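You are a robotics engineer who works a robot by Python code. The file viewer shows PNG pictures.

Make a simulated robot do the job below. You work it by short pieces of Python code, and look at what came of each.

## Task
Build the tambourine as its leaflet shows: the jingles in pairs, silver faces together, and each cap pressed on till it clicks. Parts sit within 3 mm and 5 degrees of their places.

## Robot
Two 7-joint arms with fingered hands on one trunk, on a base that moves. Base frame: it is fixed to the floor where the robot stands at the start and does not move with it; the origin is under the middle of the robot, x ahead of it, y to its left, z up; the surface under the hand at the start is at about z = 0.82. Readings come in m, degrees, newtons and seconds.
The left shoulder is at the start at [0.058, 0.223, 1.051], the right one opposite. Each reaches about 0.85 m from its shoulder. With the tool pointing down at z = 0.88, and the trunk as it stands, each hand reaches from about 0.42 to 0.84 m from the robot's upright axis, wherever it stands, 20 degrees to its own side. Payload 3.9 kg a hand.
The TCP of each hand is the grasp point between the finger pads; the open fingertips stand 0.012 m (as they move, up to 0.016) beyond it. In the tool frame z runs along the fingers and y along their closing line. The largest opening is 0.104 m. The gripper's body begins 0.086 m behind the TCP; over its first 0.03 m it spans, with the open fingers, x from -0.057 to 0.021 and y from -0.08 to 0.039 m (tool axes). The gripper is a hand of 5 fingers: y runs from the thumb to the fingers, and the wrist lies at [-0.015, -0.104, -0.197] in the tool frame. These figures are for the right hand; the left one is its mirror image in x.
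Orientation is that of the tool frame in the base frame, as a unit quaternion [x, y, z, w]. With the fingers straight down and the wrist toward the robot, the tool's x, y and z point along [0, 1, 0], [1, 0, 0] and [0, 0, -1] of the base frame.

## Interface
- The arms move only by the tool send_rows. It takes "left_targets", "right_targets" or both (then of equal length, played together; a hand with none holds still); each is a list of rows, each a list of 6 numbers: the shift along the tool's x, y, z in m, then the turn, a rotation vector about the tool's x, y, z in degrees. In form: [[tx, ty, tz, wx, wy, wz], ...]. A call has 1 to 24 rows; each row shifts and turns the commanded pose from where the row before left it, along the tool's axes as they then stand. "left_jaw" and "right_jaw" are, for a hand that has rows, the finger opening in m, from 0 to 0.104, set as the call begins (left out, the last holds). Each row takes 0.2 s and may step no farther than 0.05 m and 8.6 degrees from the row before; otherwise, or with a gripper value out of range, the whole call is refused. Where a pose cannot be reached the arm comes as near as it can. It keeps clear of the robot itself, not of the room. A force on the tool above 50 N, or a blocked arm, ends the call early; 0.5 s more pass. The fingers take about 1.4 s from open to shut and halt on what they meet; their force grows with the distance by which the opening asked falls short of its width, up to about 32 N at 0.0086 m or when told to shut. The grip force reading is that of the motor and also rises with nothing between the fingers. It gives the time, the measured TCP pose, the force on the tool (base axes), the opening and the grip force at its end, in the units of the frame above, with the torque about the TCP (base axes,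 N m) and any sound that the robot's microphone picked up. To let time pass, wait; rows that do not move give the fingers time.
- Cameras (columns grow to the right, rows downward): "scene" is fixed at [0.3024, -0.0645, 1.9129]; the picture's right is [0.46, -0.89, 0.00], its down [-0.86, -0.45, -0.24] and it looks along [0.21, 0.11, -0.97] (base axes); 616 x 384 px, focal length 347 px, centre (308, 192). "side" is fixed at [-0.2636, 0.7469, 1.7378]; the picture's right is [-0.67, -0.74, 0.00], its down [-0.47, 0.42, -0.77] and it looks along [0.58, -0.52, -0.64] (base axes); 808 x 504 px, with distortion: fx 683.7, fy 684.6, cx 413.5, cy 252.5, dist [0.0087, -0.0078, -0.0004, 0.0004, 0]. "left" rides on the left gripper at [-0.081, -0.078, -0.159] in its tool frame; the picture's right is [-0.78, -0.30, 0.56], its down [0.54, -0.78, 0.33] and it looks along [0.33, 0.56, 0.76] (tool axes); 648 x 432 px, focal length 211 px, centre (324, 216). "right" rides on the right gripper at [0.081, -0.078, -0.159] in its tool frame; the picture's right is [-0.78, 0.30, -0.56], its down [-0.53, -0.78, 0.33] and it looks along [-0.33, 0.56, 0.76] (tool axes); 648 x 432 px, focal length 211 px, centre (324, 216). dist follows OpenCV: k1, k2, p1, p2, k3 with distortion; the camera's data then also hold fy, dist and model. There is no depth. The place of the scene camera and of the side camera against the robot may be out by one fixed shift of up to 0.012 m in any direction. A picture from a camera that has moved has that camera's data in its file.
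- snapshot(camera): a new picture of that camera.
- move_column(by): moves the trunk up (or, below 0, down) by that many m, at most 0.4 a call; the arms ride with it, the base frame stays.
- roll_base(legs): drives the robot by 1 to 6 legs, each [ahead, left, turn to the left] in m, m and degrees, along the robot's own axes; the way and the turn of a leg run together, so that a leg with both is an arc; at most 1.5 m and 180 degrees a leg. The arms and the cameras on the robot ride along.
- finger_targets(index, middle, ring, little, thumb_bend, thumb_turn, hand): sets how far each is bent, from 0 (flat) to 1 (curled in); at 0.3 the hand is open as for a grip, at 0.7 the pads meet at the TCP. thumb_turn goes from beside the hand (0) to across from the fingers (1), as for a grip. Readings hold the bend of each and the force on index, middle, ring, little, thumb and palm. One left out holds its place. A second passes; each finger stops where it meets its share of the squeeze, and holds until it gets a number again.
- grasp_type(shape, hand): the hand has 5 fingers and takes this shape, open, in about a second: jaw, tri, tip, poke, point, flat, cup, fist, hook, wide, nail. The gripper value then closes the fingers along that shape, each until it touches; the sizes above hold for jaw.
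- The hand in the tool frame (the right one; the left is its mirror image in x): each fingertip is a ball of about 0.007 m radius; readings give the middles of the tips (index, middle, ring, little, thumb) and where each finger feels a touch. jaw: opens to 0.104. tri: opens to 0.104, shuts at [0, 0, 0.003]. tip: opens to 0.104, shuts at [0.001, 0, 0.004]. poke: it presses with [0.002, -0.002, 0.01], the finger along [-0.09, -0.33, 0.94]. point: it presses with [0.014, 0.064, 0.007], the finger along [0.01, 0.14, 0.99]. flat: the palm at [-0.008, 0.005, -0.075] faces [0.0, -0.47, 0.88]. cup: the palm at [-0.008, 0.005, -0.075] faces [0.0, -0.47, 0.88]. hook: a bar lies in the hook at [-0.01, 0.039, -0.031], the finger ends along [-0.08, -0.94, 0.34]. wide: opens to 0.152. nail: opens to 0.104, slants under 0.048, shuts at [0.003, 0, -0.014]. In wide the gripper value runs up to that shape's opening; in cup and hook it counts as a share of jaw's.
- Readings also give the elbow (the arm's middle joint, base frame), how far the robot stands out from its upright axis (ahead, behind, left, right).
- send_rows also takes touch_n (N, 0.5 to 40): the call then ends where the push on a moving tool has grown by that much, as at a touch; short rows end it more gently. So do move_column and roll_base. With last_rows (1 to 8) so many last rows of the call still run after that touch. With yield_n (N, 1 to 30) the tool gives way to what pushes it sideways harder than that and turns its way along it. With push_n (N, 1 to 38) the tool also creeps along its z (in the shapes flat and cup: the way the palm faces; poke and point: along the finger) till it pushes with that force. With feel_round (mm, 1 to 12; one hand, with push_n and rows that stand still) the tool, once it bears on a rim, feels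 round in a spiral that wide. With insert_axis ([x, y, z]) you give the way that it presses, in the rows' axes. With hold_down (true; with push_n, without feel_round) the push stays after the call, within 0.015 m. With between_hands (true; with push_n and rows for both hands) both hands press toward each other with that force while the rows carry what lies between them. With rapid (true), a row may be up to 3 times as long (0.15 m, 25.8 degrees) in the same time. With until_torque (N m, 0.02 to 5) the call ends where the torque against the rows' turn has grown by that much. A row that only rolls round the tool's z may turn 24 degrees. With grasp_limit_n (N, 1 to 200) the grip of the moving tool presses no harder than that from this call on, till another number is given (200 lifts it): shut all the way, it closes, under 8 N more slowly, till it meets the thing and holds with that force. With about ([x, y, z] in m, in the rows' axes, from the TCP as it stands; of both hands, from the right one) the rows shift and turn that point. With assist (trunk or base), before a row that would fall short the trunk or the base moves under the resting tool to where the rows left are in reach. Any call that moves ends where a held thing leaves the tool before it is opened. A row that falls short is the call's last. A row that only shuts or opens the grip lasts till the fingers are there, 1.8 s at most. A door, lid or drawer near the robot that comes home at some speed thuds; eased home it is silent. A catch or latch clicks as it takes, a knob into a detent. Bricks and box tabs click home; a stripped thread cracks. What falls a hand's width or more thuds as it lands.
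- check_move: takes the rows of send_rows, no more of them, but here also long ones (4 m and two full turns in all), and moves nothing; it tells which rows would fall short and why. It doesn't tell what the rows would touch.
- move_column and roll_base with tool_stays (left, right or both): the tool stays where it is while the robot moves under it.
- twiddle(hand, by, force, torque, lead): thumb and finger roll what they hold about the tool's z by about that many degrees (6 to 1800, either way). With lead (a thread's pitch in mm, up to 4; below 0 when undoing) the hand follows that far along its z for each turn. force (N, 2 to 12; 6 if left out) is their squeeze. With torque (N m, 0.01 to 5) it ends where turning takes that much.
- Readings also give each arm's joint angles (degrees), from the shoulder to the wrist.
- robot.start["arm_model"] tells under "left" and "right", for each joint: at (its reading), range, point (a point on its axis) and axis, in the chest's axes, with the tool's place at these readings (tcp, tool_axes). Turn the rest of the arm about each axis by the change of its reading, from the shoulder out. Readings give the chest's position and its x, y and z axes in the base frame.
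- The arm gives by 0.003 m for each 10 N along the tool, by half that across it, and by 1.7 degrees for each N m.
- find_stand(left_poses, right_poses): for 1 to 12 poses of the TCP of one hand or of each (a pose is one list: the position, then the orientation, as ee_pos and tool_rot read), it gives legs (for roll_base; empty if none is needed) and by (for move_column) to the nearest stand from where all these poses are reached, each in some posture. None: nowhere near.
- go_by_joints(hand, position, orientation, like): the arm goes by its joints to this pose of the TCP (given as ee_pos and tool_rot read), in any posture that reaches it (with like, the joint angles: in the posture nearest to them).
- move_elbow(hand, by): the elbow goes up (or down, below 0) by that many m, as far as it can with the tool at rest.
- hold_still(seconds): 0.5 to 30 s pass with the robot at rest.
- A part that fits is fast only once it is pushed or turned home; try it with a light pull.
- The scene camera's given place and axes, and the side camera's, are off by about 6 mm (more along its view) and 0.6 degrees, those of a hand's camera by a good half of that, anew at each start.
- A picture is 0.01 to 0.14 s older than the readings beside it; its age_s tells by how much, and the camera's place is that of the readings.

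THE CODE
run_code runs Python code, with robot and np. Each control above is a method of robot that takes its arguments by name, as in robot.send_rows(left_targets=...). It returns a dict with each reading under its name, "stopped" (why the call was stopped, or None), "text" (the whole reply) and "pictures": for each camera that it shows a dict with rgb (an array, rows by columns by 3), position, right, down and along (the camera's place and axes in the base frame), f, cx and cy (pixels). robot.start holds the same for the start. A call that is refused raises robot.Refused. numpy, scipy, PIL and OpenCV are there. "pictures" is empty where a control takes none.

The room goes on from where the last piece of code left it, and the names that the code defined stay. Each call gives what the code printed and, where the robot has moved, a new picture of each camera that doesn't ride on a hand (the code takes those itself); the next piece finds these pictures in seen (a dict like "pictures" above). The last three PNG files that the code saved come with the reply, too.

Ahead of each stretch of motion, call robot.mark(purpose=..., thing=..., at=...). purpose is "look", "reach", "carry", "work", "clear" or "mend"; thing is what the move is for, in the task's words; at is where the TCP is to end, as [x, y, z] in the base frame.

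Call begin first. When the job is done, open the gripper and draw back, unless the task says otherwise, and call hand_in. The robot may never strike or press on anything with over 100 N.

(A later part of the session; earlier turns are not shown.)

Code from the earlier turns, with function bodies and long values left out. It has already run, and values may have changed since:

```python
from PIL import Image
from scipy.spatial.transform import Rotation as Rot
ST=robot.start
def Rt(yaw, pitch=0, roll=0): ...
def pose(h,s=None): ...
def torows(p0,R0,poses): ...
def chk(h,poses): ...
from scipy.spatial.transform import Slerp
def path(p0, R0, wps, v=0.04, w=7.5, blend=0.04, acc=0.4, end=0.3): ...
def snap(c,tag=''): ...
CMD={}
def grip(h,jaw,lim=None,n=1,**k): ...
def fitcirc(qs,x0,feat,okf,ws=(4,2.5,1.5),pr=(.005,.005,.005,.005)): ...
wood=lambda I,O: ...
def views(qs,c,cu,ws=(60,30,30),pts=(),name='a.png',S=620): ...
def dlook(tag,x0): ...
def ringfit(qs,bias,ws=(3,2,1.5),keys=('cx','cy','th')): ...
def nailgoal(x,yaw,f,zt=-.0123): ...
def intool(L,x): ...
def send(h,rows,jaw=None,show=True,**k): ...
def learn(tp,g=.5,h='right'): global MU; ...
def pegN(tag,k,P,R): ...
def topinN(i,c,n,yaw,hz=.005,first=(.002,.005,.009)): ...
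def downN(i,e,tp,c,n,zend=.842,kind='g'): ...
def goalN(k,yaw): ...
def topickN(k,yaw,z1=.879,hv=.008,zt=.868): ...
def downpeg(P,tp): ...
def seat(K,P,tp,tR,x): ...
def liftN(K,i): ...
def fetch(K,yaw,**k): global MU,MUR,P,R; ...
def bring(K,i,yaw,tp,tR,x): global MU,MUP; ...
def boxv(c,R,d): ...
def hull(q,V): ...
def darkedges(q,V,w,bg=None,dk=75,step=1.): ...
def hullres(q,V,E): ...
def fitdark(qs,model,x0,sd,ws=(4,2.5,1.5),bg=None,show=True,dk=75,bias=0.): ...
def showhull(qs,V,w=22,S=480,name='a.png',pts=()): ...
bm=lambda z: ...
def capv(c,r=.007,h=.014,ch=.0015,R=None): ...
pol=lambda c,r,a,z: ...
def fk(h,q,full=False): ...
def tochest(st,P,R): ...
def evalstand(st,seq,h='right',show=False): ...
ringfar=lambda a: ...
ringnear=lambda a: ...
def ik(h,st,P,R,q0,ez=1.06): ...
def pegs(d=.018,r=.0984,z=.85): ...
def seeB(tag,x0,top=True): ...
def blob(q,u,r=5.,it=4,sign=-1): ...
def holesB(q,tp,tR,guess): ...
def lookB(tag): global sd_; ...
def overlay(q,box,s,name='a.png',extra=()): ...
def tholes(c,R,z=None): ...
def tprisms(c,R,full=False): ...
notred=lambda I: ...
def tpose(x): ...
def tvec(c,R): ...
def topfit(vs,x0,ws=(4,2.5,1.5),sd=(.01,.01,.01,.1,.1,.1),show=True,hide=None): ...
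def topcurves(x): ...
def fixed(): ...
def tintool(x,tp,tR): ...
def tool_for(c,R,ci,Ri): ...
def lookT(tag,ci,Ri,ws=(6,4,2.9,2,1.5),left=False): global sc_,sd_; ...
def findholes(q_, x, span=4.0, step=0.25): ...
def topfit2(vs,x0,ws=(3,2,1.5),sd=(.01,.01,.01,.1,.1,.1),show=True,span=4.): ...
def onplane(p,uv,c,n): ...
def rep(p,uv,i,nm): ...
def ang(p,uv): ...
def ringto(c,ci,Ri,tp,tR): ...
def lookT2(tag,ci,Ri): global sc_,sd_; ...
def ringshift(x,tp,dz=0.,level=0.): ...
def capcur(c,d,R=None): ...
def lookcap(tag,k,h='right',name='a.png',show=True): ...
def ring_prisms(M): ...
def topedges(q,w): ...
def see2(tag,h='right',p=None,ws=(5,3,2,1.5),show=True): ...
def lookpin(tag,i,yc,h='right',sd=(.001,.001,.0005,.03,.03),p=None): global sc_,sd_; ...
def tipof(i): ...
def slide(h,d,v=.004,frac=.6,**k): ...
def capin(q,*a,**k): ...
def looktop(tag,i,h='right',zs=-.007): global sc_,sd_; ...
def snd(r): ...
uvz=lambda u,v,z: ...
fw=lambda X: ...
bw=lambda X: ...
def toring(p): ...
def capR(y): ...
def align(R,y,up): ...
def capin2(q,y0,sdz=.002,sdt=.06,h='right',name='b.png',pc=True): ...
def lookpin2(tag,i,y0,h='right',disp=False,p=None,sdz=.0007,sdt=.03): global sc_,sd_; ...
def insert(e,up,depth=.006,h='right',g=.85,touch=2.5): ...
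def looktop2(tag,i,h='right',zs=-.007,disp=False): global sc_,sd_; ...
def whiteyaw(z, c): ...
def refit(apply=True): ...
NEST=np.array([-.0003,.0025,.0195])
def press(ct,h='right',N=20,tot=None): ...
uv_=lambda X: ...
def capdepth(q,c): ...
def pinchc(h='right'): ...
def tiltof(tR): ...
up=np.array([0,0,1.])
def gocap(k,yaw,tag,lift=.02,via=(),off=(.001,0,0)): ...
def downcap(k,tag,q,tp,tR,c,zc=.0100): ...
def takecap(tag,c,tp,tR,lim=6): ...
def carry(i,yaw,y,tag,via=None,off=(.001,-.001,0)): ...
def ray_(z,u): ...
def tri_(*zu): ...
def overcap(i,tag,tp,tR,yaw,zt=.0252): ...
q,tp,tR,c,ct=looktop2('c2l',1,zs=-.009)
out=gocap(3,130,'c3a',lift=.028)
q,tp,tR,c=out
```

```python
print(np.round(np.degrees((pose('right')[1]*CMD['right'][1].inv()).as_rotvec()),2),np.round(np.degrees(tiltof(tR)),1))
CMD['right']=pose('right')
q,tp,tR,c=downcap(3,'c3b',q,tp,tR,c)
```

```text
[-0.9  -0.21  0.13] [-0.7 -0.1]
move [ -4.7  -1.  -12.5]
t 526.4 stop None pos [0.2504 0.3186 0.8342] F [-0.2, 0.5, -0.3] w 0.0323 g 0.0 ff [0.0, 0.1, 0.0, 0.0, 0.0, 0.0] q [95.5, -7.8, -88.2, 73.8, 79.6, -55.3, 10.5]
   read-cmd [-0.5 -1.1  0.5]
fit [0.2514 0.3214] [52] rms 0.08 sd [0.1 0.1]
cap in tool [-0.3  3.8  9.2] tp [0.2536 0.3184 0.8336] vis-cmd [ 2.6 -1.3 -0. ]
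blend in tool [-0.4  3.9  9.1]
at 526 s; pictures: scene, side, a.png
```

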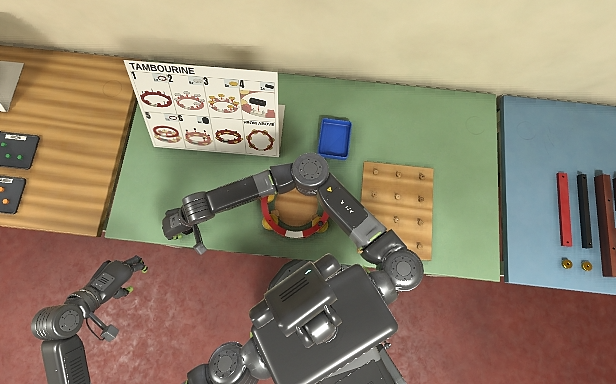

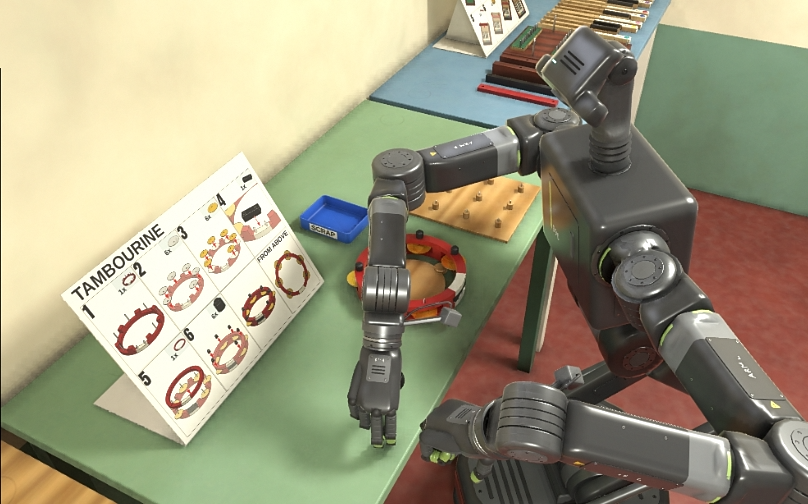

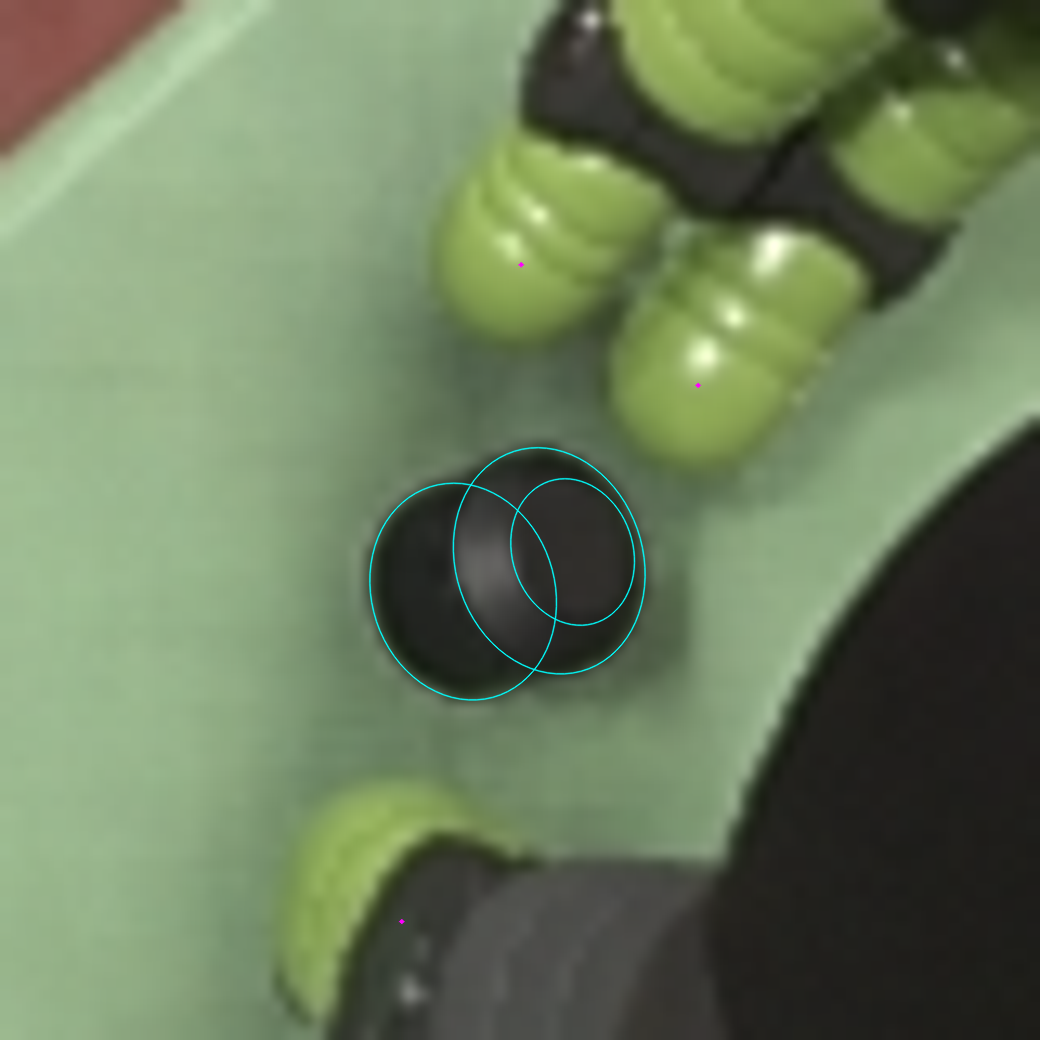

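```python
y_pick,ok=takecap('c3c',c,tp,tR); print(ok)
if ok:
    q,tp,tR,yc,c,R,e=carry(6,170,y_pick,'c3d',via=[(np.array([.31,.235,.905]),Rt(146))],off=(.002,-.0005,0))
```

```text
t 528.2 stop None pos [0.2503 0.3185 0.8345] F [-0.3, -0.4, -0.3] w 0.0083 g 4.5 ff [2.0, 3.0, 0.1, 0.0, 4.4, 0.1] q [95.5, -7.8, -88.2, 73.8, 79.6, -55.3, 10.5]
   read-cmd [-0.6 -1.2  0.8]
   tips [0.0088, 0.0098, 0.0036] [-0.008, 0.0104, 0.0046] [0.0, -0.0143, 0.0023] [('right_touch', [[0.0055, 0.0057, 0.0038], [-0.0046, 0.0048, 0.004], None, None, [-0.0002, -0.0088, 0.0028]])]
cap in tool [ 0.3  1.5 11.4] tilt [0.7 0.4] 22 rms 0.09 pinch [-0.3  2.2  0.4] sd [0.3 0.4 0.6 2.  1.9]
prior [-0.4  3.9  9.4] [-0.8 -0.2]
True
13 every row is in reach
rig
t 531.2 stop None pos [0.3986 0.1006 0.8962] F [0.5, 0.3, 0.7] w 0.0069 g 6.3 ff [2.1, 3.6, 0.1, 0.1, 5.2, 0.0] q [92.6, 32.2, -73.5, 114.6, 108.5, -71.6, -32.0]
   read-cmd [-1.6 -2.4  0.8]
   SOUND: []
see2 183 53 rms 0.18 shift [-0.2  0.6 -0.1] turn [0.06 0.01 0.01]
cap in tool [-0.3  1.3 11.2] tilt [1.  0.4] 20 rms 0.22 pinch [-0.1  1.7  0.3] sd [0.3 0.4 0.5 1.5 1.5]
cap-tip [-0.9 -0.2 12. ] axis [-0.013  0.     1.   ] vis-cmd [ 0.7 -1.3  0.9] [[0.0076, 0.0099, 0.0043], [-0.0087, 0.0088, 0.0035]] [0.0, -0.0143, 0.0023]
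at 531 s; pictures: scene, side, b.png, a.png
```

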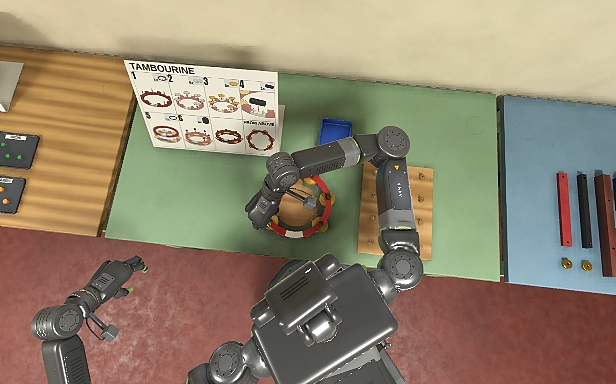

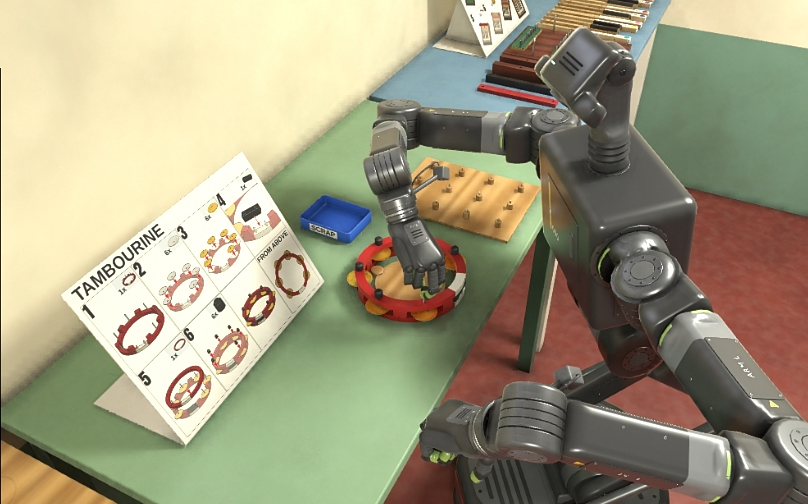

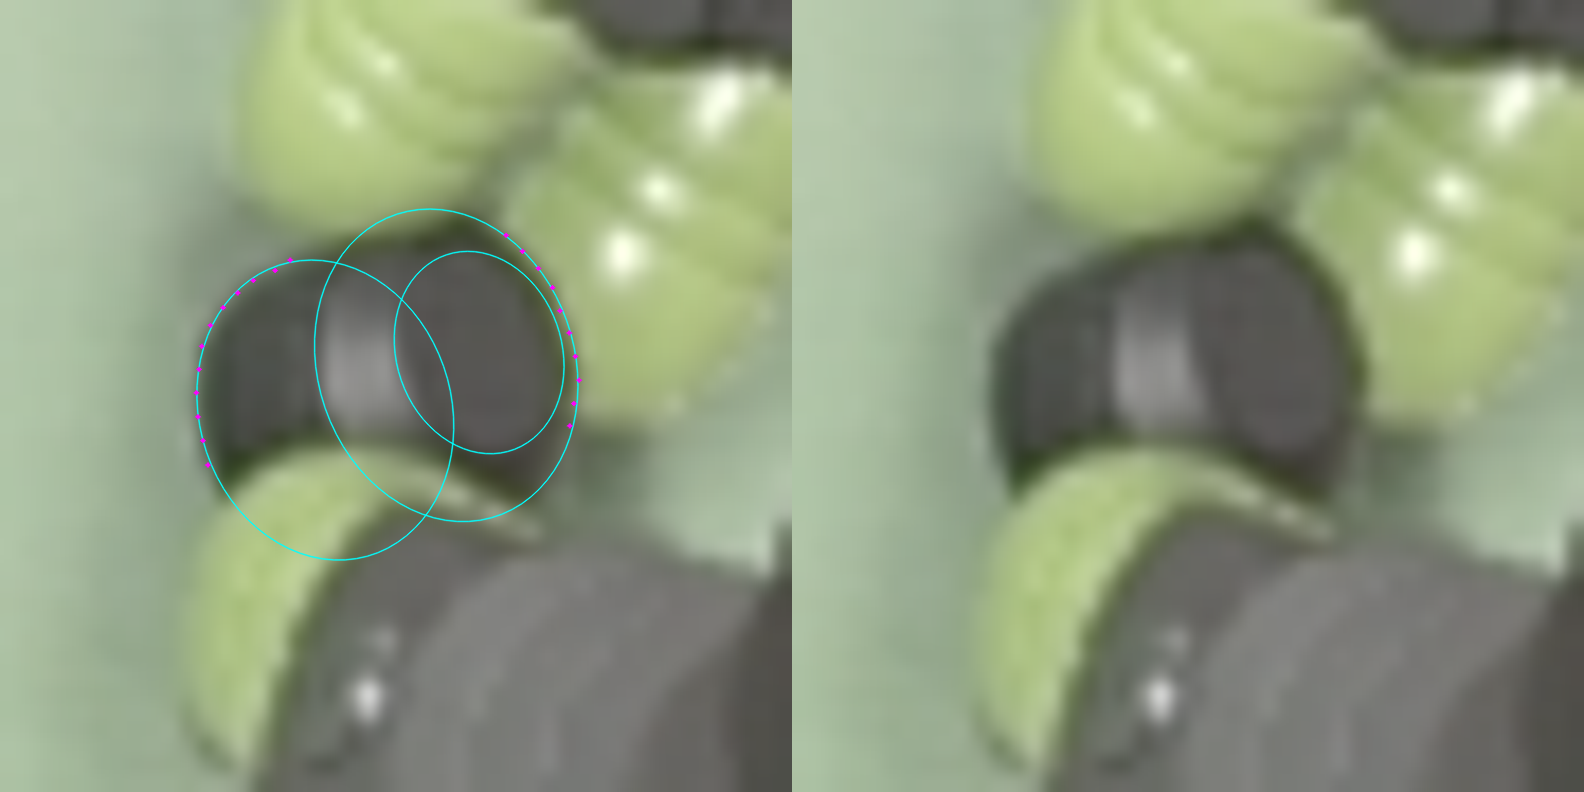

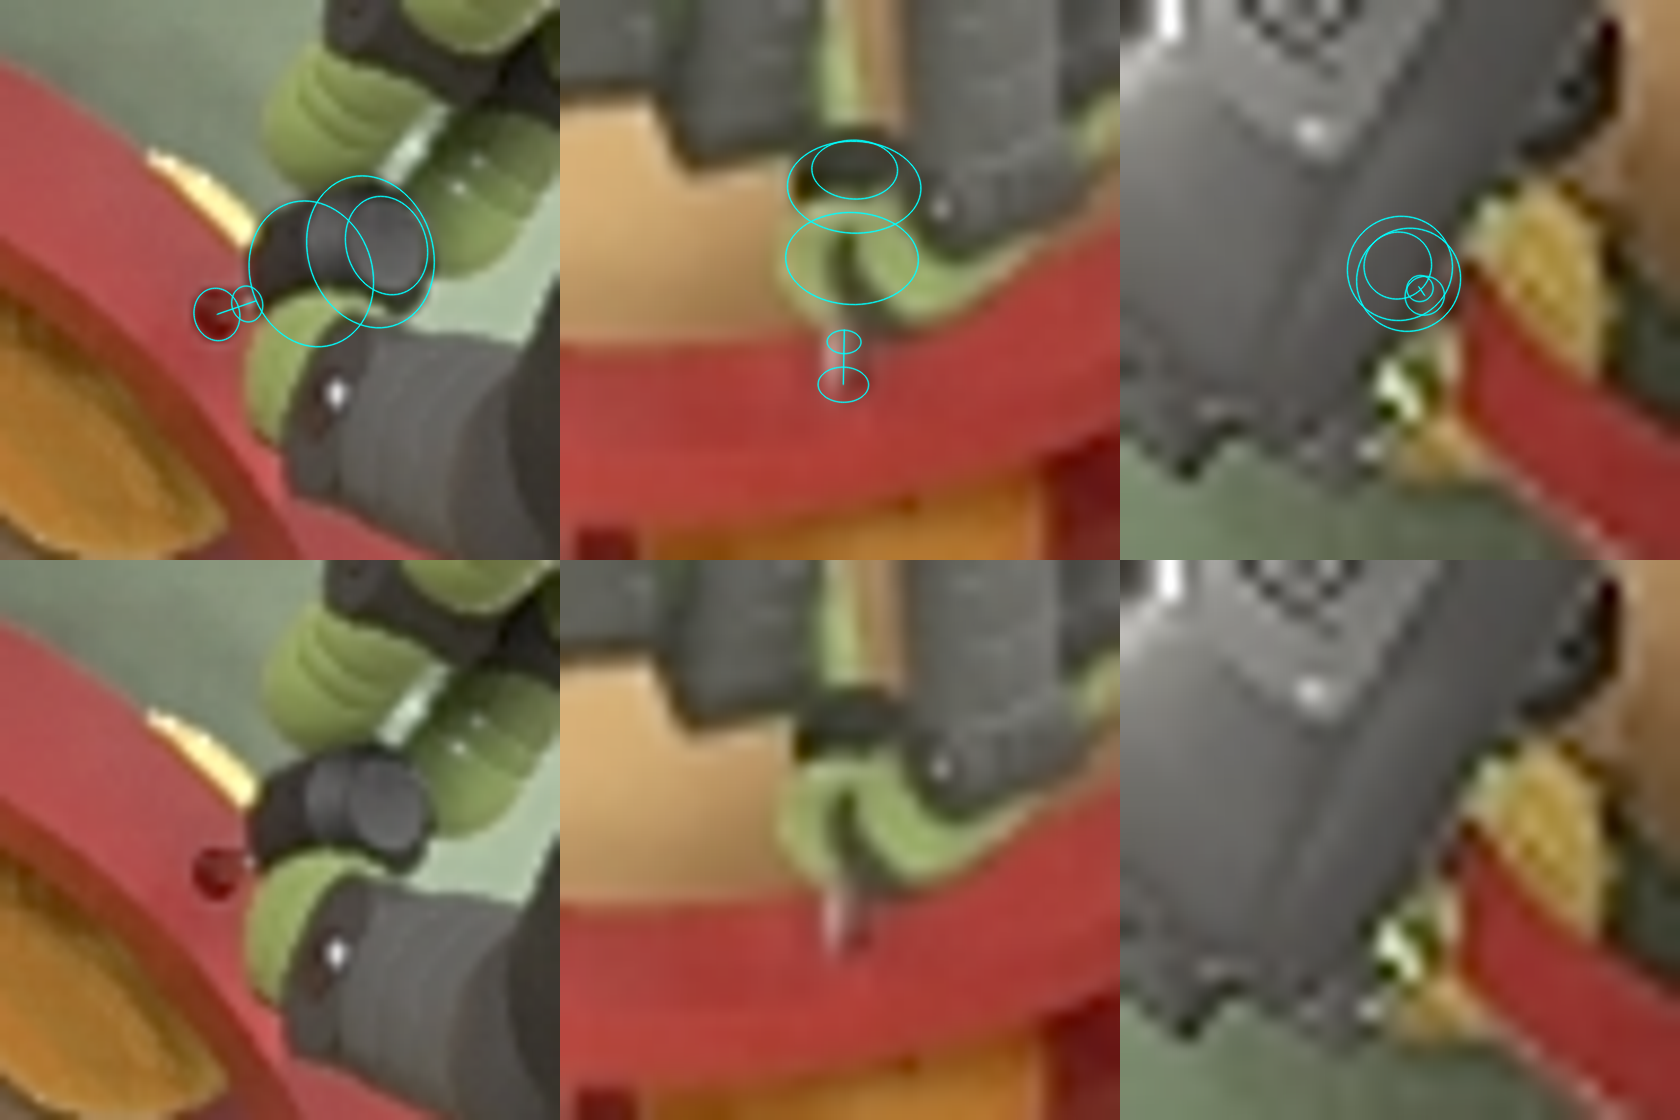

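```python
d=-e*[.3,.3,1]+up*.003
robot.mark(purpose='carry',thing='cap',at=[float(v) for v in CMD['right'][0]+d])
r=slide('right',d,touch_n=3); snd(r)
q,tp,tR,yc,c,R,e=lookpin2('c3e',6,y_pick)
```

```text
t 532.3 stop None pos [0.4009 0.1008 0.887 ] F [0.2, 0.0, 0.4] w 0.0069 g 6.1 ff [2.2, 3.6, 0.1, 0.0, 5.2, 0.0] q [91.6, 32.5, -74.0, 114.6, 107.7, -71.2, -32.7]
   read-cmd [ 0.4 -2.3  0.7]
   SOUND: []
see2 157 55 rms 0.18 shift [-0.8 -0.4 -0.1] turn [ 0.04  0.03 -0.01]
cap in tool [-0.1  1.1 11.4] tilt [1.3 0.6] 20 rms 0.34 pinch [-0.1  1.7  0.3] sd [0.3 0.4 0.5 1.6 1.4]
cap-tip [0.9 0.1 2.8] axis [-0.018  0.004  1.   ] vis-cmd [ 2.1 -0.9  0.8] [[0.0076, 0.0099, 0.0043], [-0.0087, 0.0088, 0.0035]] [0.0, -0.0143, 0.0023]
at 532 s; pictures: scene, side, a.png
```

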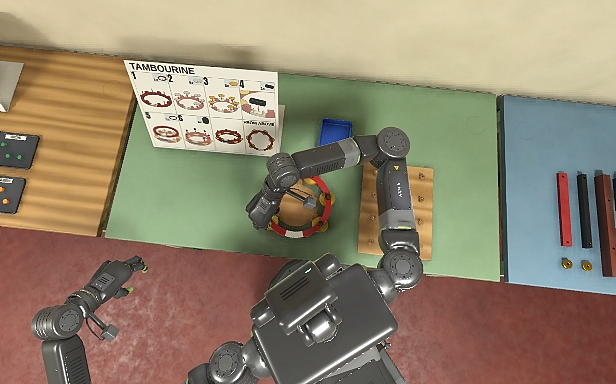

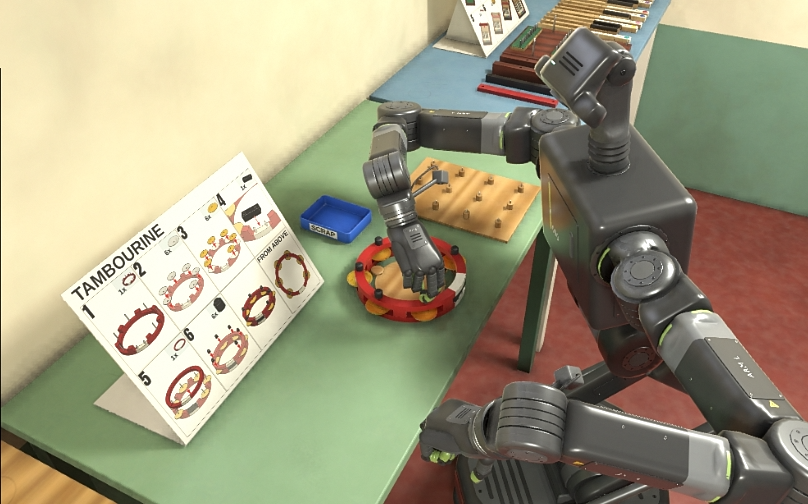

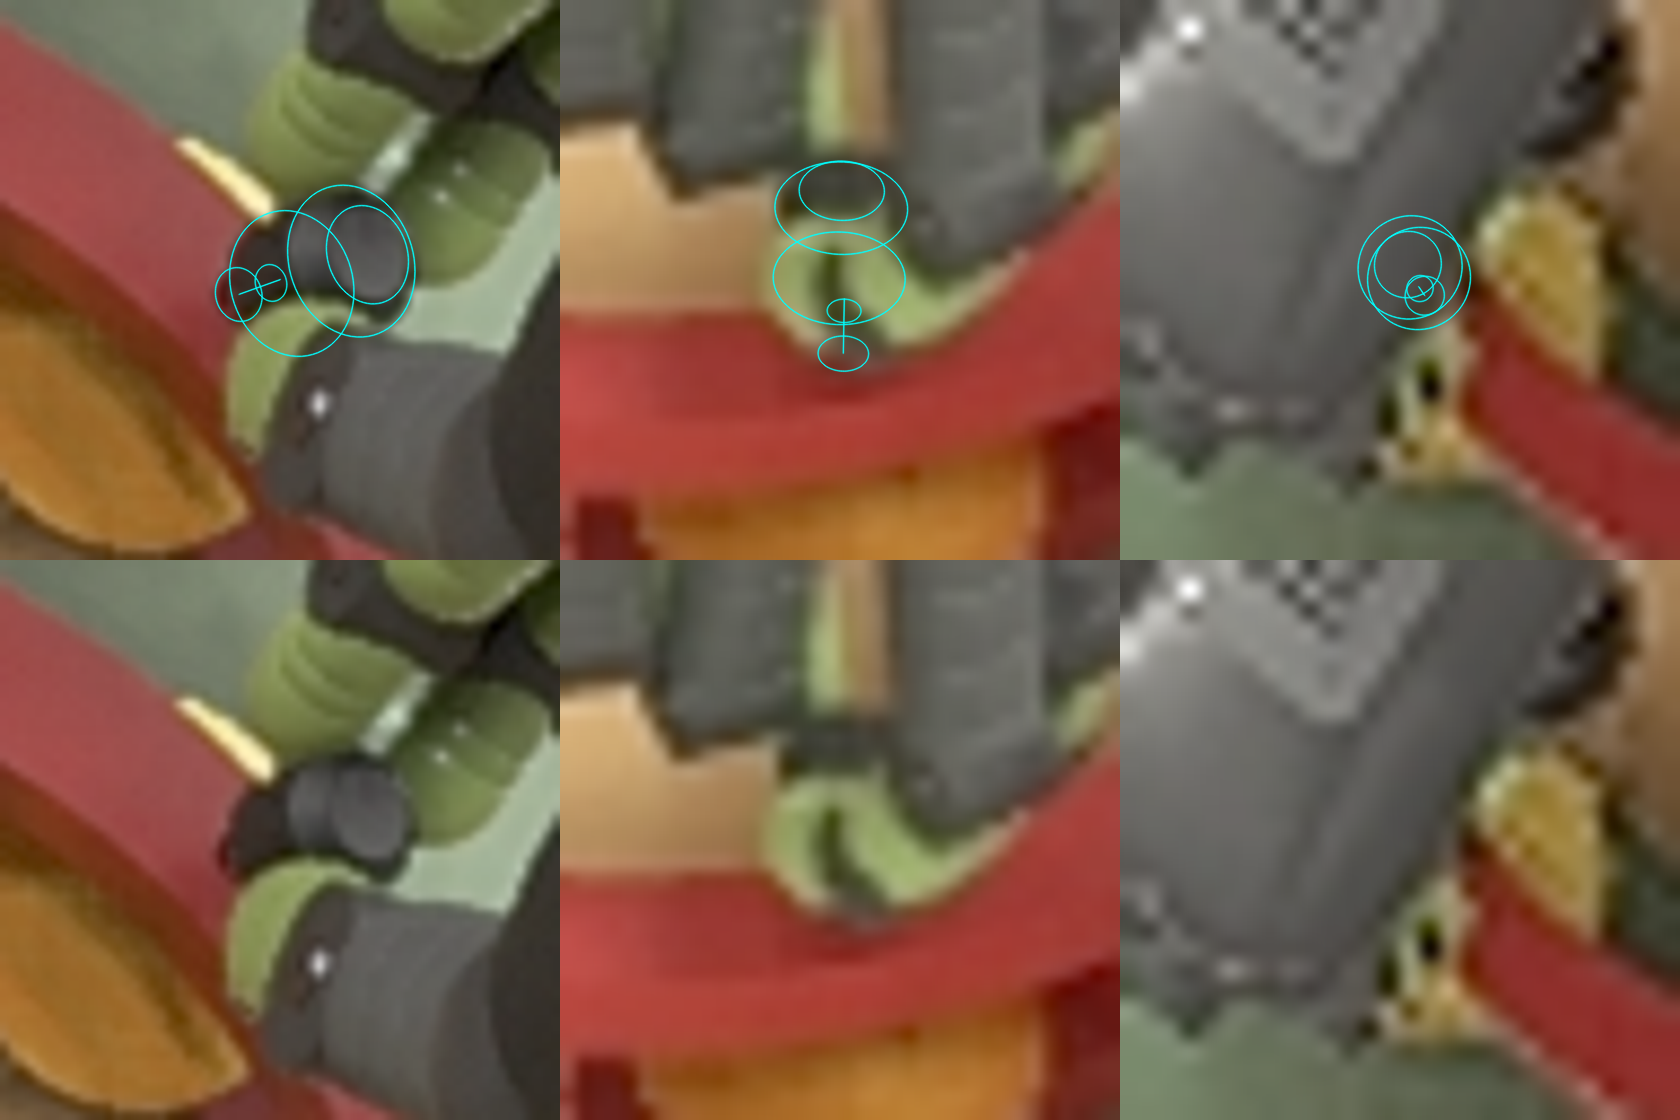

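```python
r=insert(e,up,.006,g=.7)
q,tp,tR,yc,c,R,e=lookpin2('c3f',6,y_pick)
```

```text
t 534.2 stop None pos [0.4005 0.102  0.8778] F [-0.7, -0.7, 0.1] w 0.0069 g 5.6 ff [2.6, 3.7, 0.0, 0.1, 5.2, 0.1] q [90.6, 32.4, -74.6, 114.6, 106.6, -70.6, -33.0]
   read-cmd [ 0.6 -1.   0.2]
   SOUND: []
see2 146 53 rms 0.2 shift [-0.3  0.1  0.5] turn [-0.01  0.06 -0.06]
cap in tool [-0.2  1.4 11.2] tilt [0.9 0.4] 23 rms 0.23 pinch [-0.1  1.7  0.3] sd [0.3 0.4 0.5 1.5 1.4]
cap-tip [-0.2  0.9 -5.9] axis [-0.012  0.     1.   ] vis-cmd [ 1.9 -0.2  0.7] [[0.0076, 0.0099, 0.0043], [-0.0087, 0.0088, 0.0035]] [0.0, -0.0143, 0.0023]
at 534 s; pictures: scene, side, a.png
```

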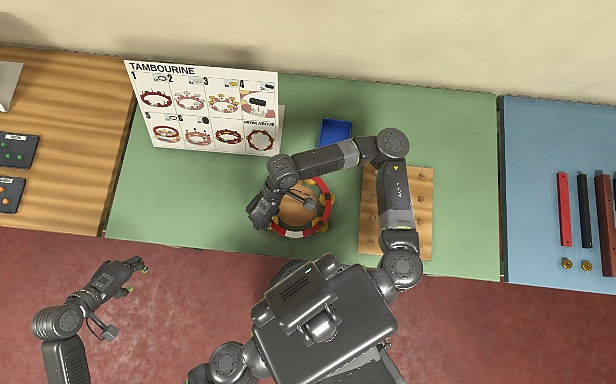

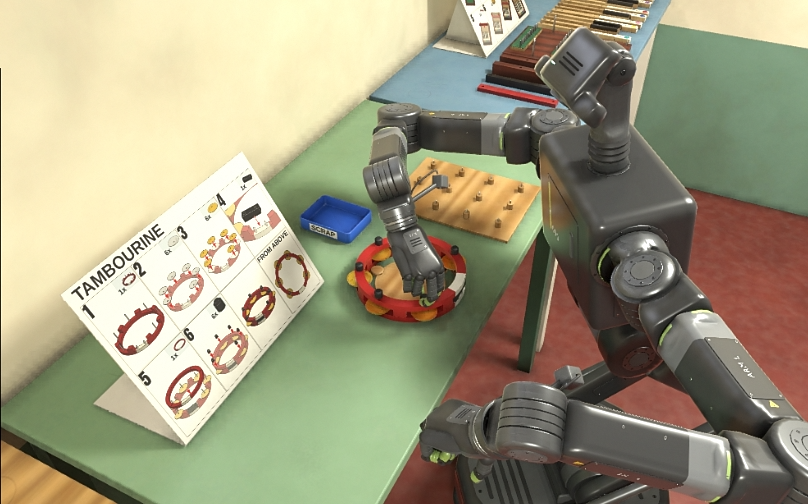

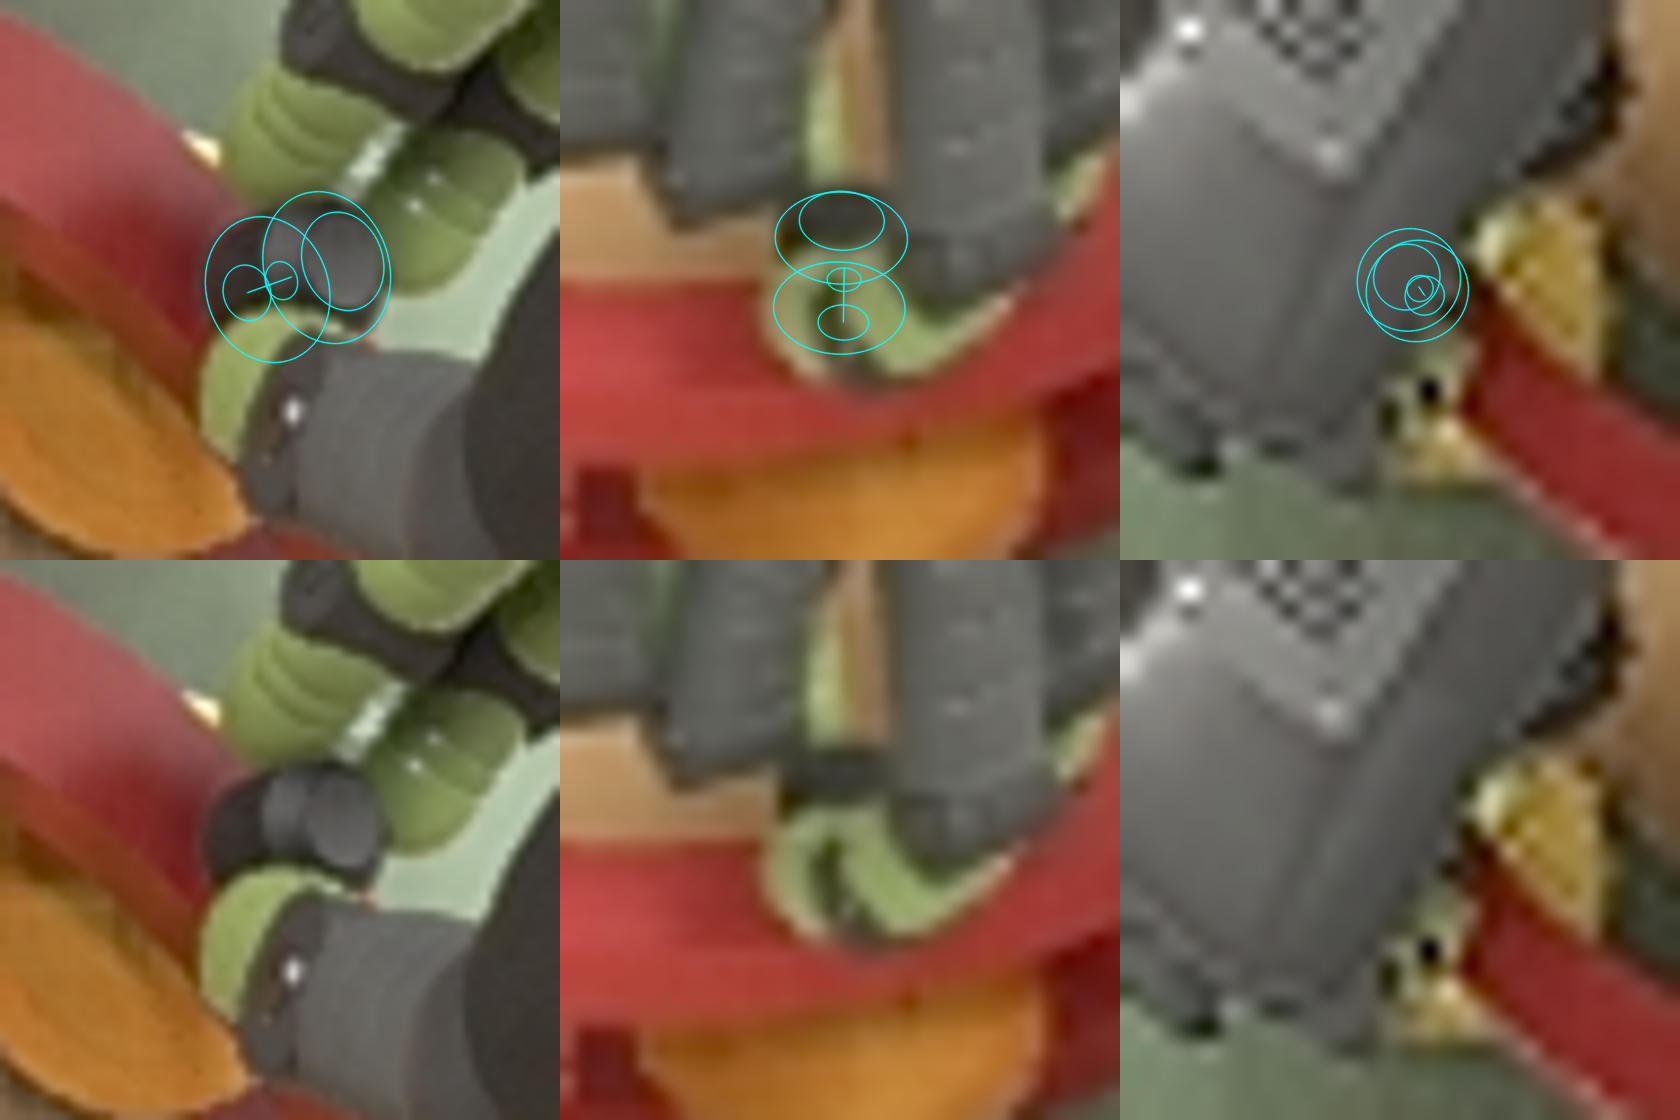

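```python
q,tp,tR,c,ct=overcap(6,'c3g',tp,tR,170)
```

```text
move [ 1.  -0.8 12.5] turn [-0.6 -0.   0.2]
t 535.8 stop None pos [0.4006 0.1022 0.8779] F [-0.5, 0.1, 0.5] w 0.021 g 0.0 ff [0.0, 0.0, 0.1, 0.0, 0.0, 0.0] q [90.6, 32.4, -74.6, 114.6, 106.6, -70.6, -33.0]
   read-cmd [ 0.7 -0.8  0.3]
   tips [0.0095, 0.0174, 0.0042] [-0.0088, 0.0169, 0.004] [0.0007, -0.0197, 0.0032] []
t 537.0 stop None pos [0.4011 0.1001 0.8898] F [-0.5, 0.0, -0.5] w 0.021 g 0.1 ff [0.1, 0.0, 0.0, 0.1, 0.0, 0.0] q [91.6, 32.2, -73.5, 114.0, 108.8, -72.2, -33.0]
   read-cmd [ 0.3 -2.1 -0.2]
   SOUND: []
see2 161 53 rms 0.19 shift [-1.5 -0.3  1. ] turn [0.11 0.02 0.02]
cap-tip [ 0.1  0.2 -7.5] gap 1.6 cap in tool [-1.7  2.8 24.7] [[0.0095, 0.0174, 0.0042], [-0.0088, 0.0169, 0.004]] [0.0007, -0.0197, 0.0032]
t 538.3 stop None pos [0.401  0.1001 0.8897] F [-0.2, -0.4, 0.6] w 0.0 g 11.9 ff [0.0, 0.0, 0.0, 0.0, 0.0, 0.0] q [91.6, 32.2, -73.5, 114.0, 108.8, -72.2, -33.0]
   read-cmd [ 0.2 -2.1 -0.3]
   tips [0.0085, 0.0032, 0.004] [-0.0089, 0.0038, 0.0032] [0.0, -0.0025, 0.0016] []
see2 179 59 rms 0.18 shift [-1.6 -0.4  0.9] turn [0.1  0.03 0.01]
cap-tip [ 0.1  0.1 -7.3] gap 1.8 cap in tool [-1.6  2.7 24.4] [[0.0085, 0.0032, 0.004], [-0.0089, 0.0038, 0.0032]] [0.0, -0.0025, 0.0016]
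at 538 s; pictures: scene, side, a.png
```

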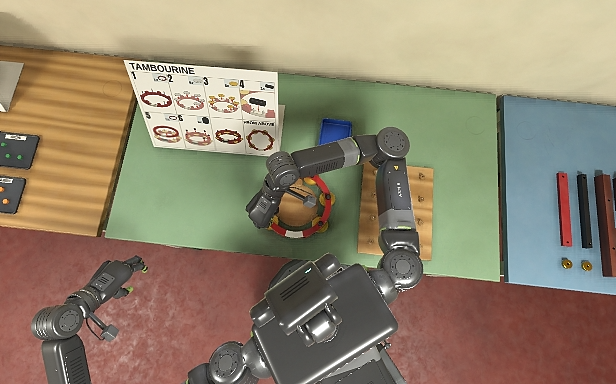

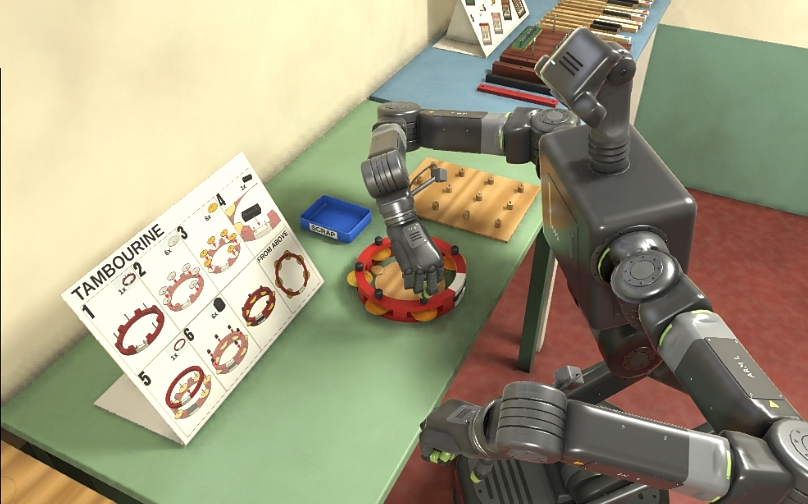

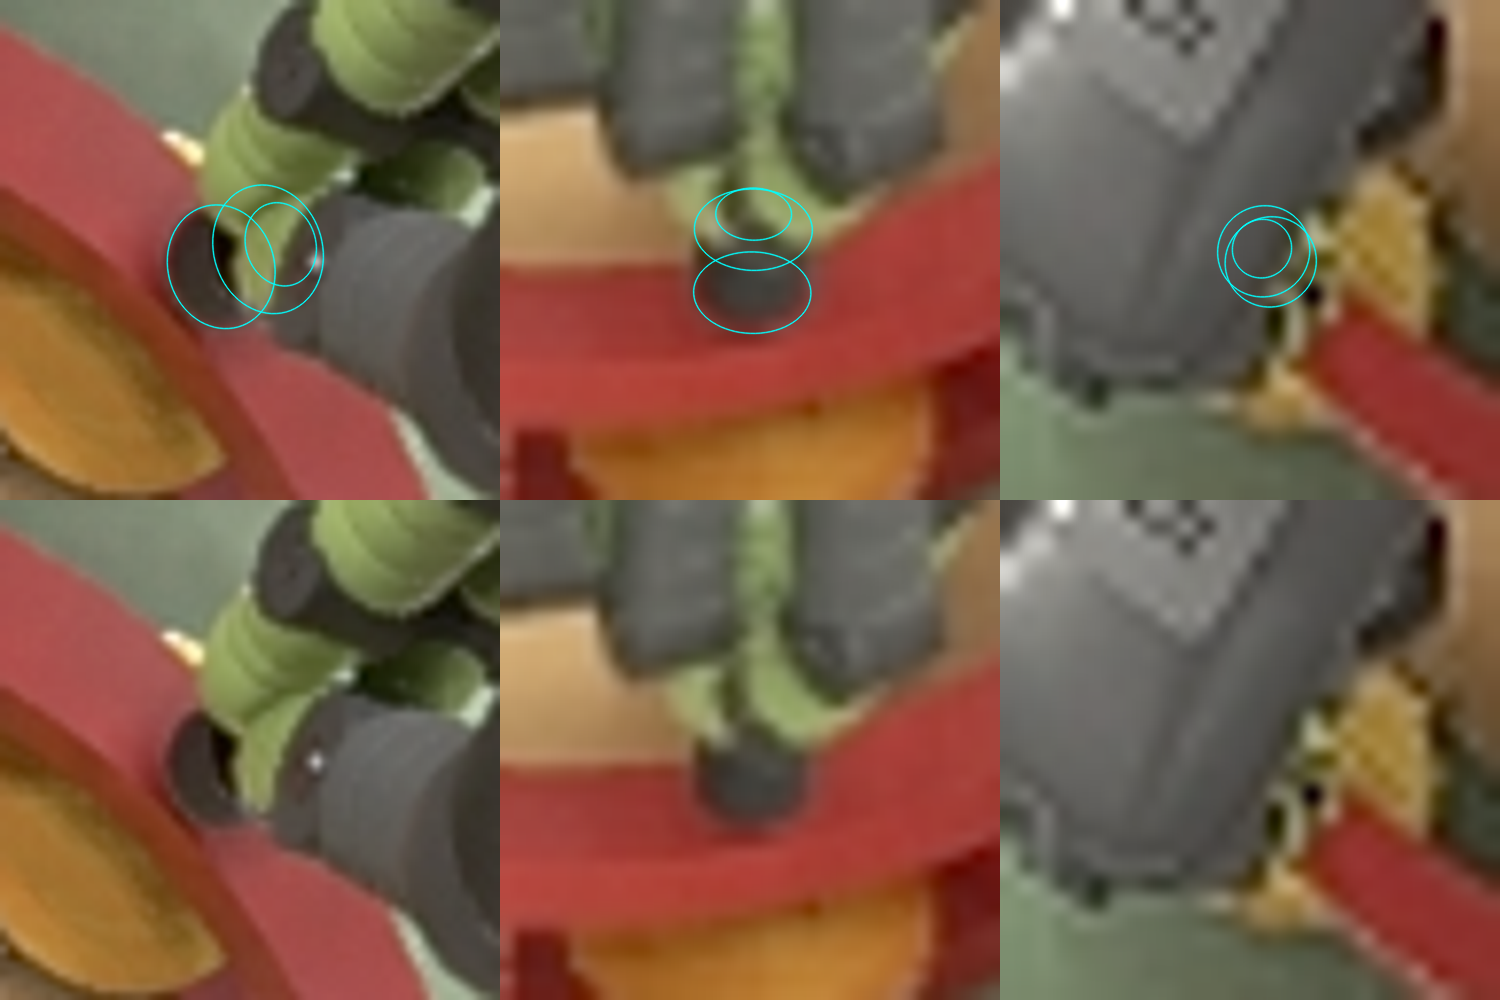

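```python
r=press(np.r_[-.0005,.0026,ct[2]],N=26,tot=.004+.0165)
q,tp,tR,c,ct=looktop2('c3h',6,zs=-.009)
```

```text
t 541.4 stop stopped in row 13 (right hand): the force on the tool changed by as much as was asked; the commanded pose now lies on the row's line, as far along as the tool got pos [0.4    0.1003 0.8856] F [0.0, -1.0, 4.5] w 0.0 g 8.2 ff [0.1, 0.1, 0.2, 0.0, 0.0, 0.1] q [91.6, 32.5, -74.3, 114.2, 108.0, -70.9, -33.4]
   read-cmd [0. 0. 0.]
   SOUND: ['heard: snap']
13 [[0.0085, 0.0032, 0.004], [-0.0091, 0.0028, 0.0029]] [-0.0002, -0.0045, 0.0023] None
see2 172 58 rms 0.2 shift [-0.4 -0.7  0.6] turn [-0.03 -0.01 -0.03]
cap-tip [-0.   0.  -8.5] gap 0.5 cap in tool [ 0.6  2.1 21.4] [[0.0085, 0.0032, 0.004], [-0.0091, 0.0028, 0.0029]] [-0.0002, -0.0045, 0.0023]
at 541 s; pictures: scene, side, a.png
```

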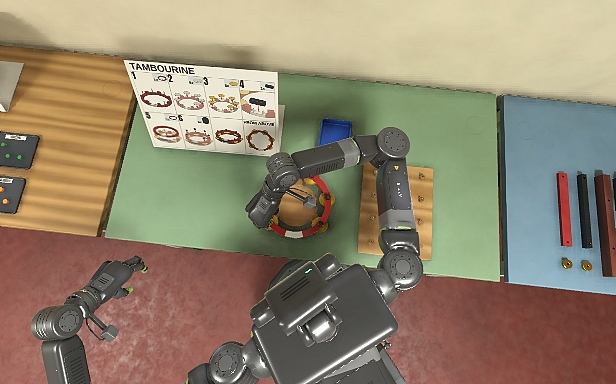

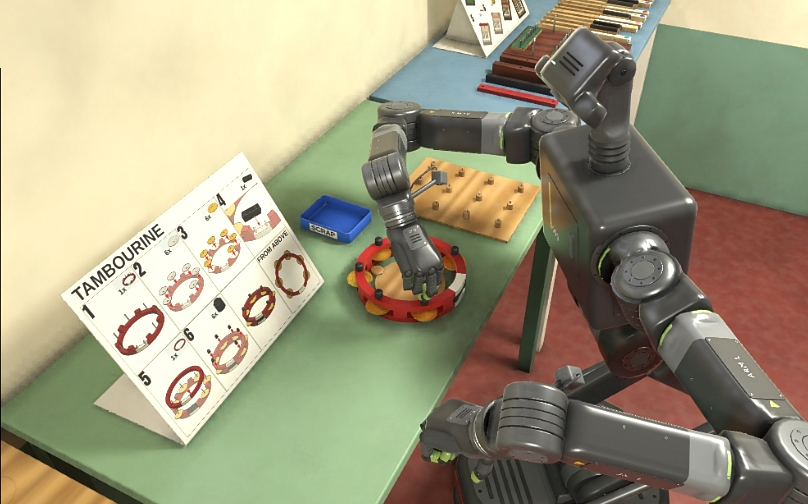

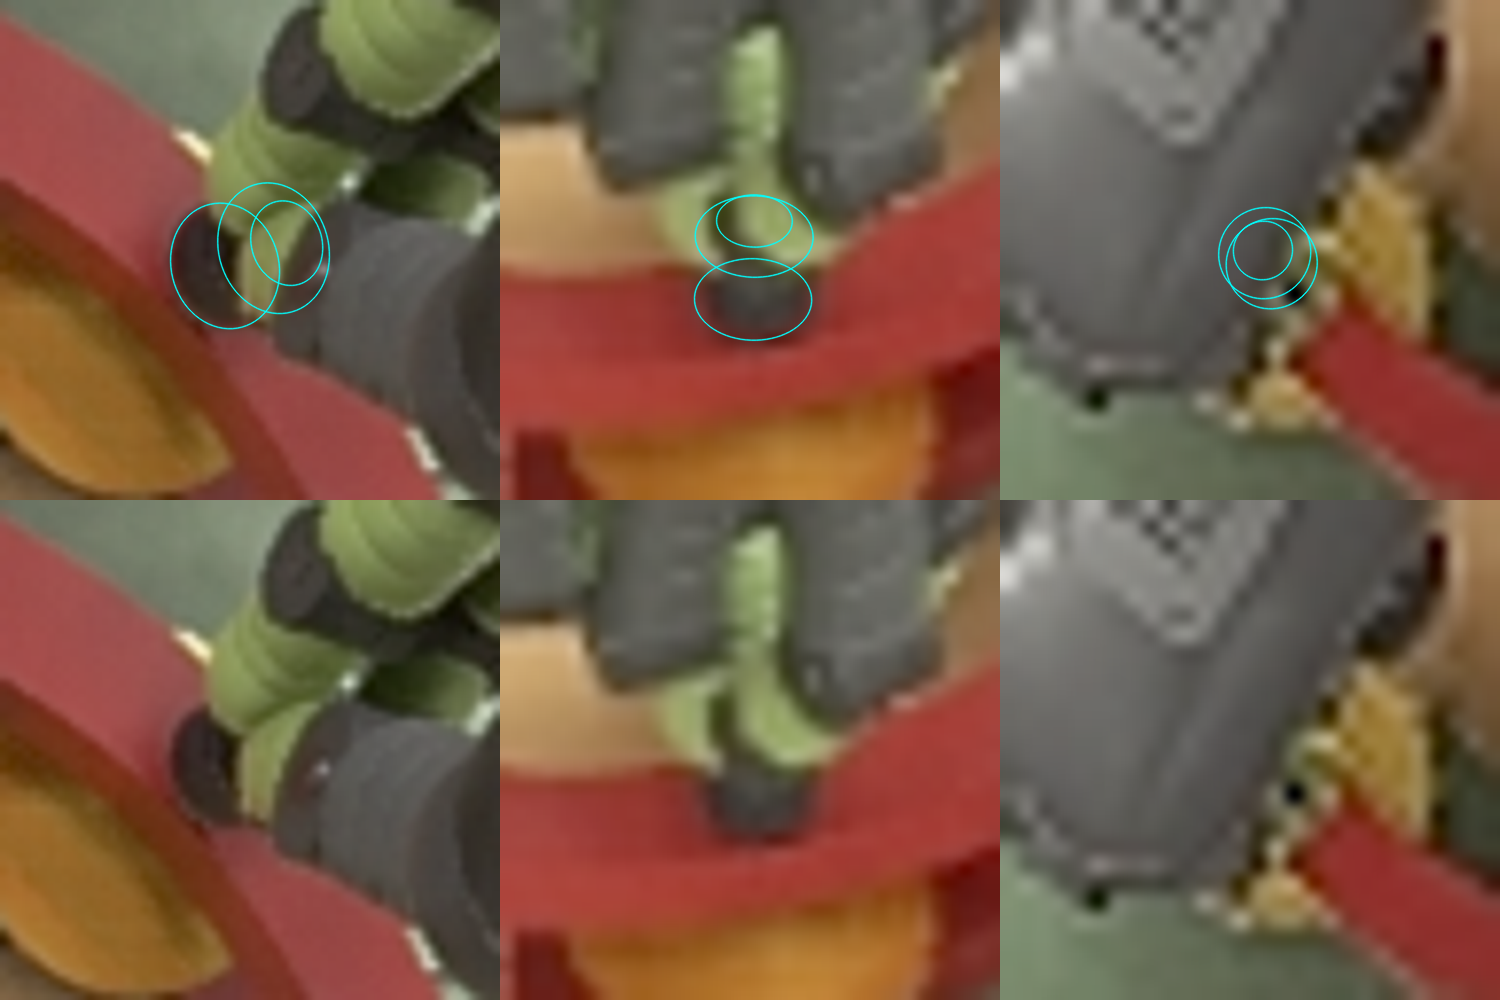

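```python
p0,R0=CMD['right']; P1=np.array([.635,-.065,.99])
ps=path(p0,R0,[(p0+[0,0,.06],R0),(P1,Rt(165))],v=.04,w=7,blend=.05,acc=.25,end=.25); t=chk('right',ps); print(len(ps),t)
if t.startswith('every'):
    robot.mark(purpose='clear',thing='tambourine',at=[float(v) for v in P1])
    r=send('right',torows(p0,R0,ps),.08,grasp_limit_n=200); snd(r)
    pF=snap('right','final'); sd_,sc_=fixed(); refit(apply=True)
    Image.fromarray(pF['rgb']).resize((1296,864),Image.LANCZOS).save('a.png')
    Image.fromarray(sd_['rgb'][215:335,335:485]).resize((1200,960),Image.LANCZOS).save('b.png')
    Image.fromarray(sc_['rgb'][155:250,250:345]).resize((950,950),Image.LANCZOS).save('c.png')
```

```text
12 every row is in reach
right fingertips at the last pose, as now bent (base frame): [[0.63, -0.072, 0.985], [0.635, -0.055, 0.986], [0.648, -0.041, 1.05], [0.651, -0.03, 1.056], [0.639, -0.065, 0.987]]
t 544.9 stop None pos [ 0.6312 -0.0685  0.9867] F [-1.0, -0.1, 0.3] w 0.0815 g 0.0 ff [0.0, 0.0, 0.1, 0.1, 0.1, 0.1] q [92.0, 74.6, -55.8, 111.5, 133.5, -98.9, -58.9]
   read-cmd [-3.8 -3.5 -3.3]
   SOUND: []
ring [0.4889 0.0565 0.8526] tilt [ 0.   -0.04] shift [-0.5 -0.2] white yaw side/scene [-155.79 -155.79] model -155.85
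at 545 s; pictures: scene, side, a.png, b.png, c.png
```

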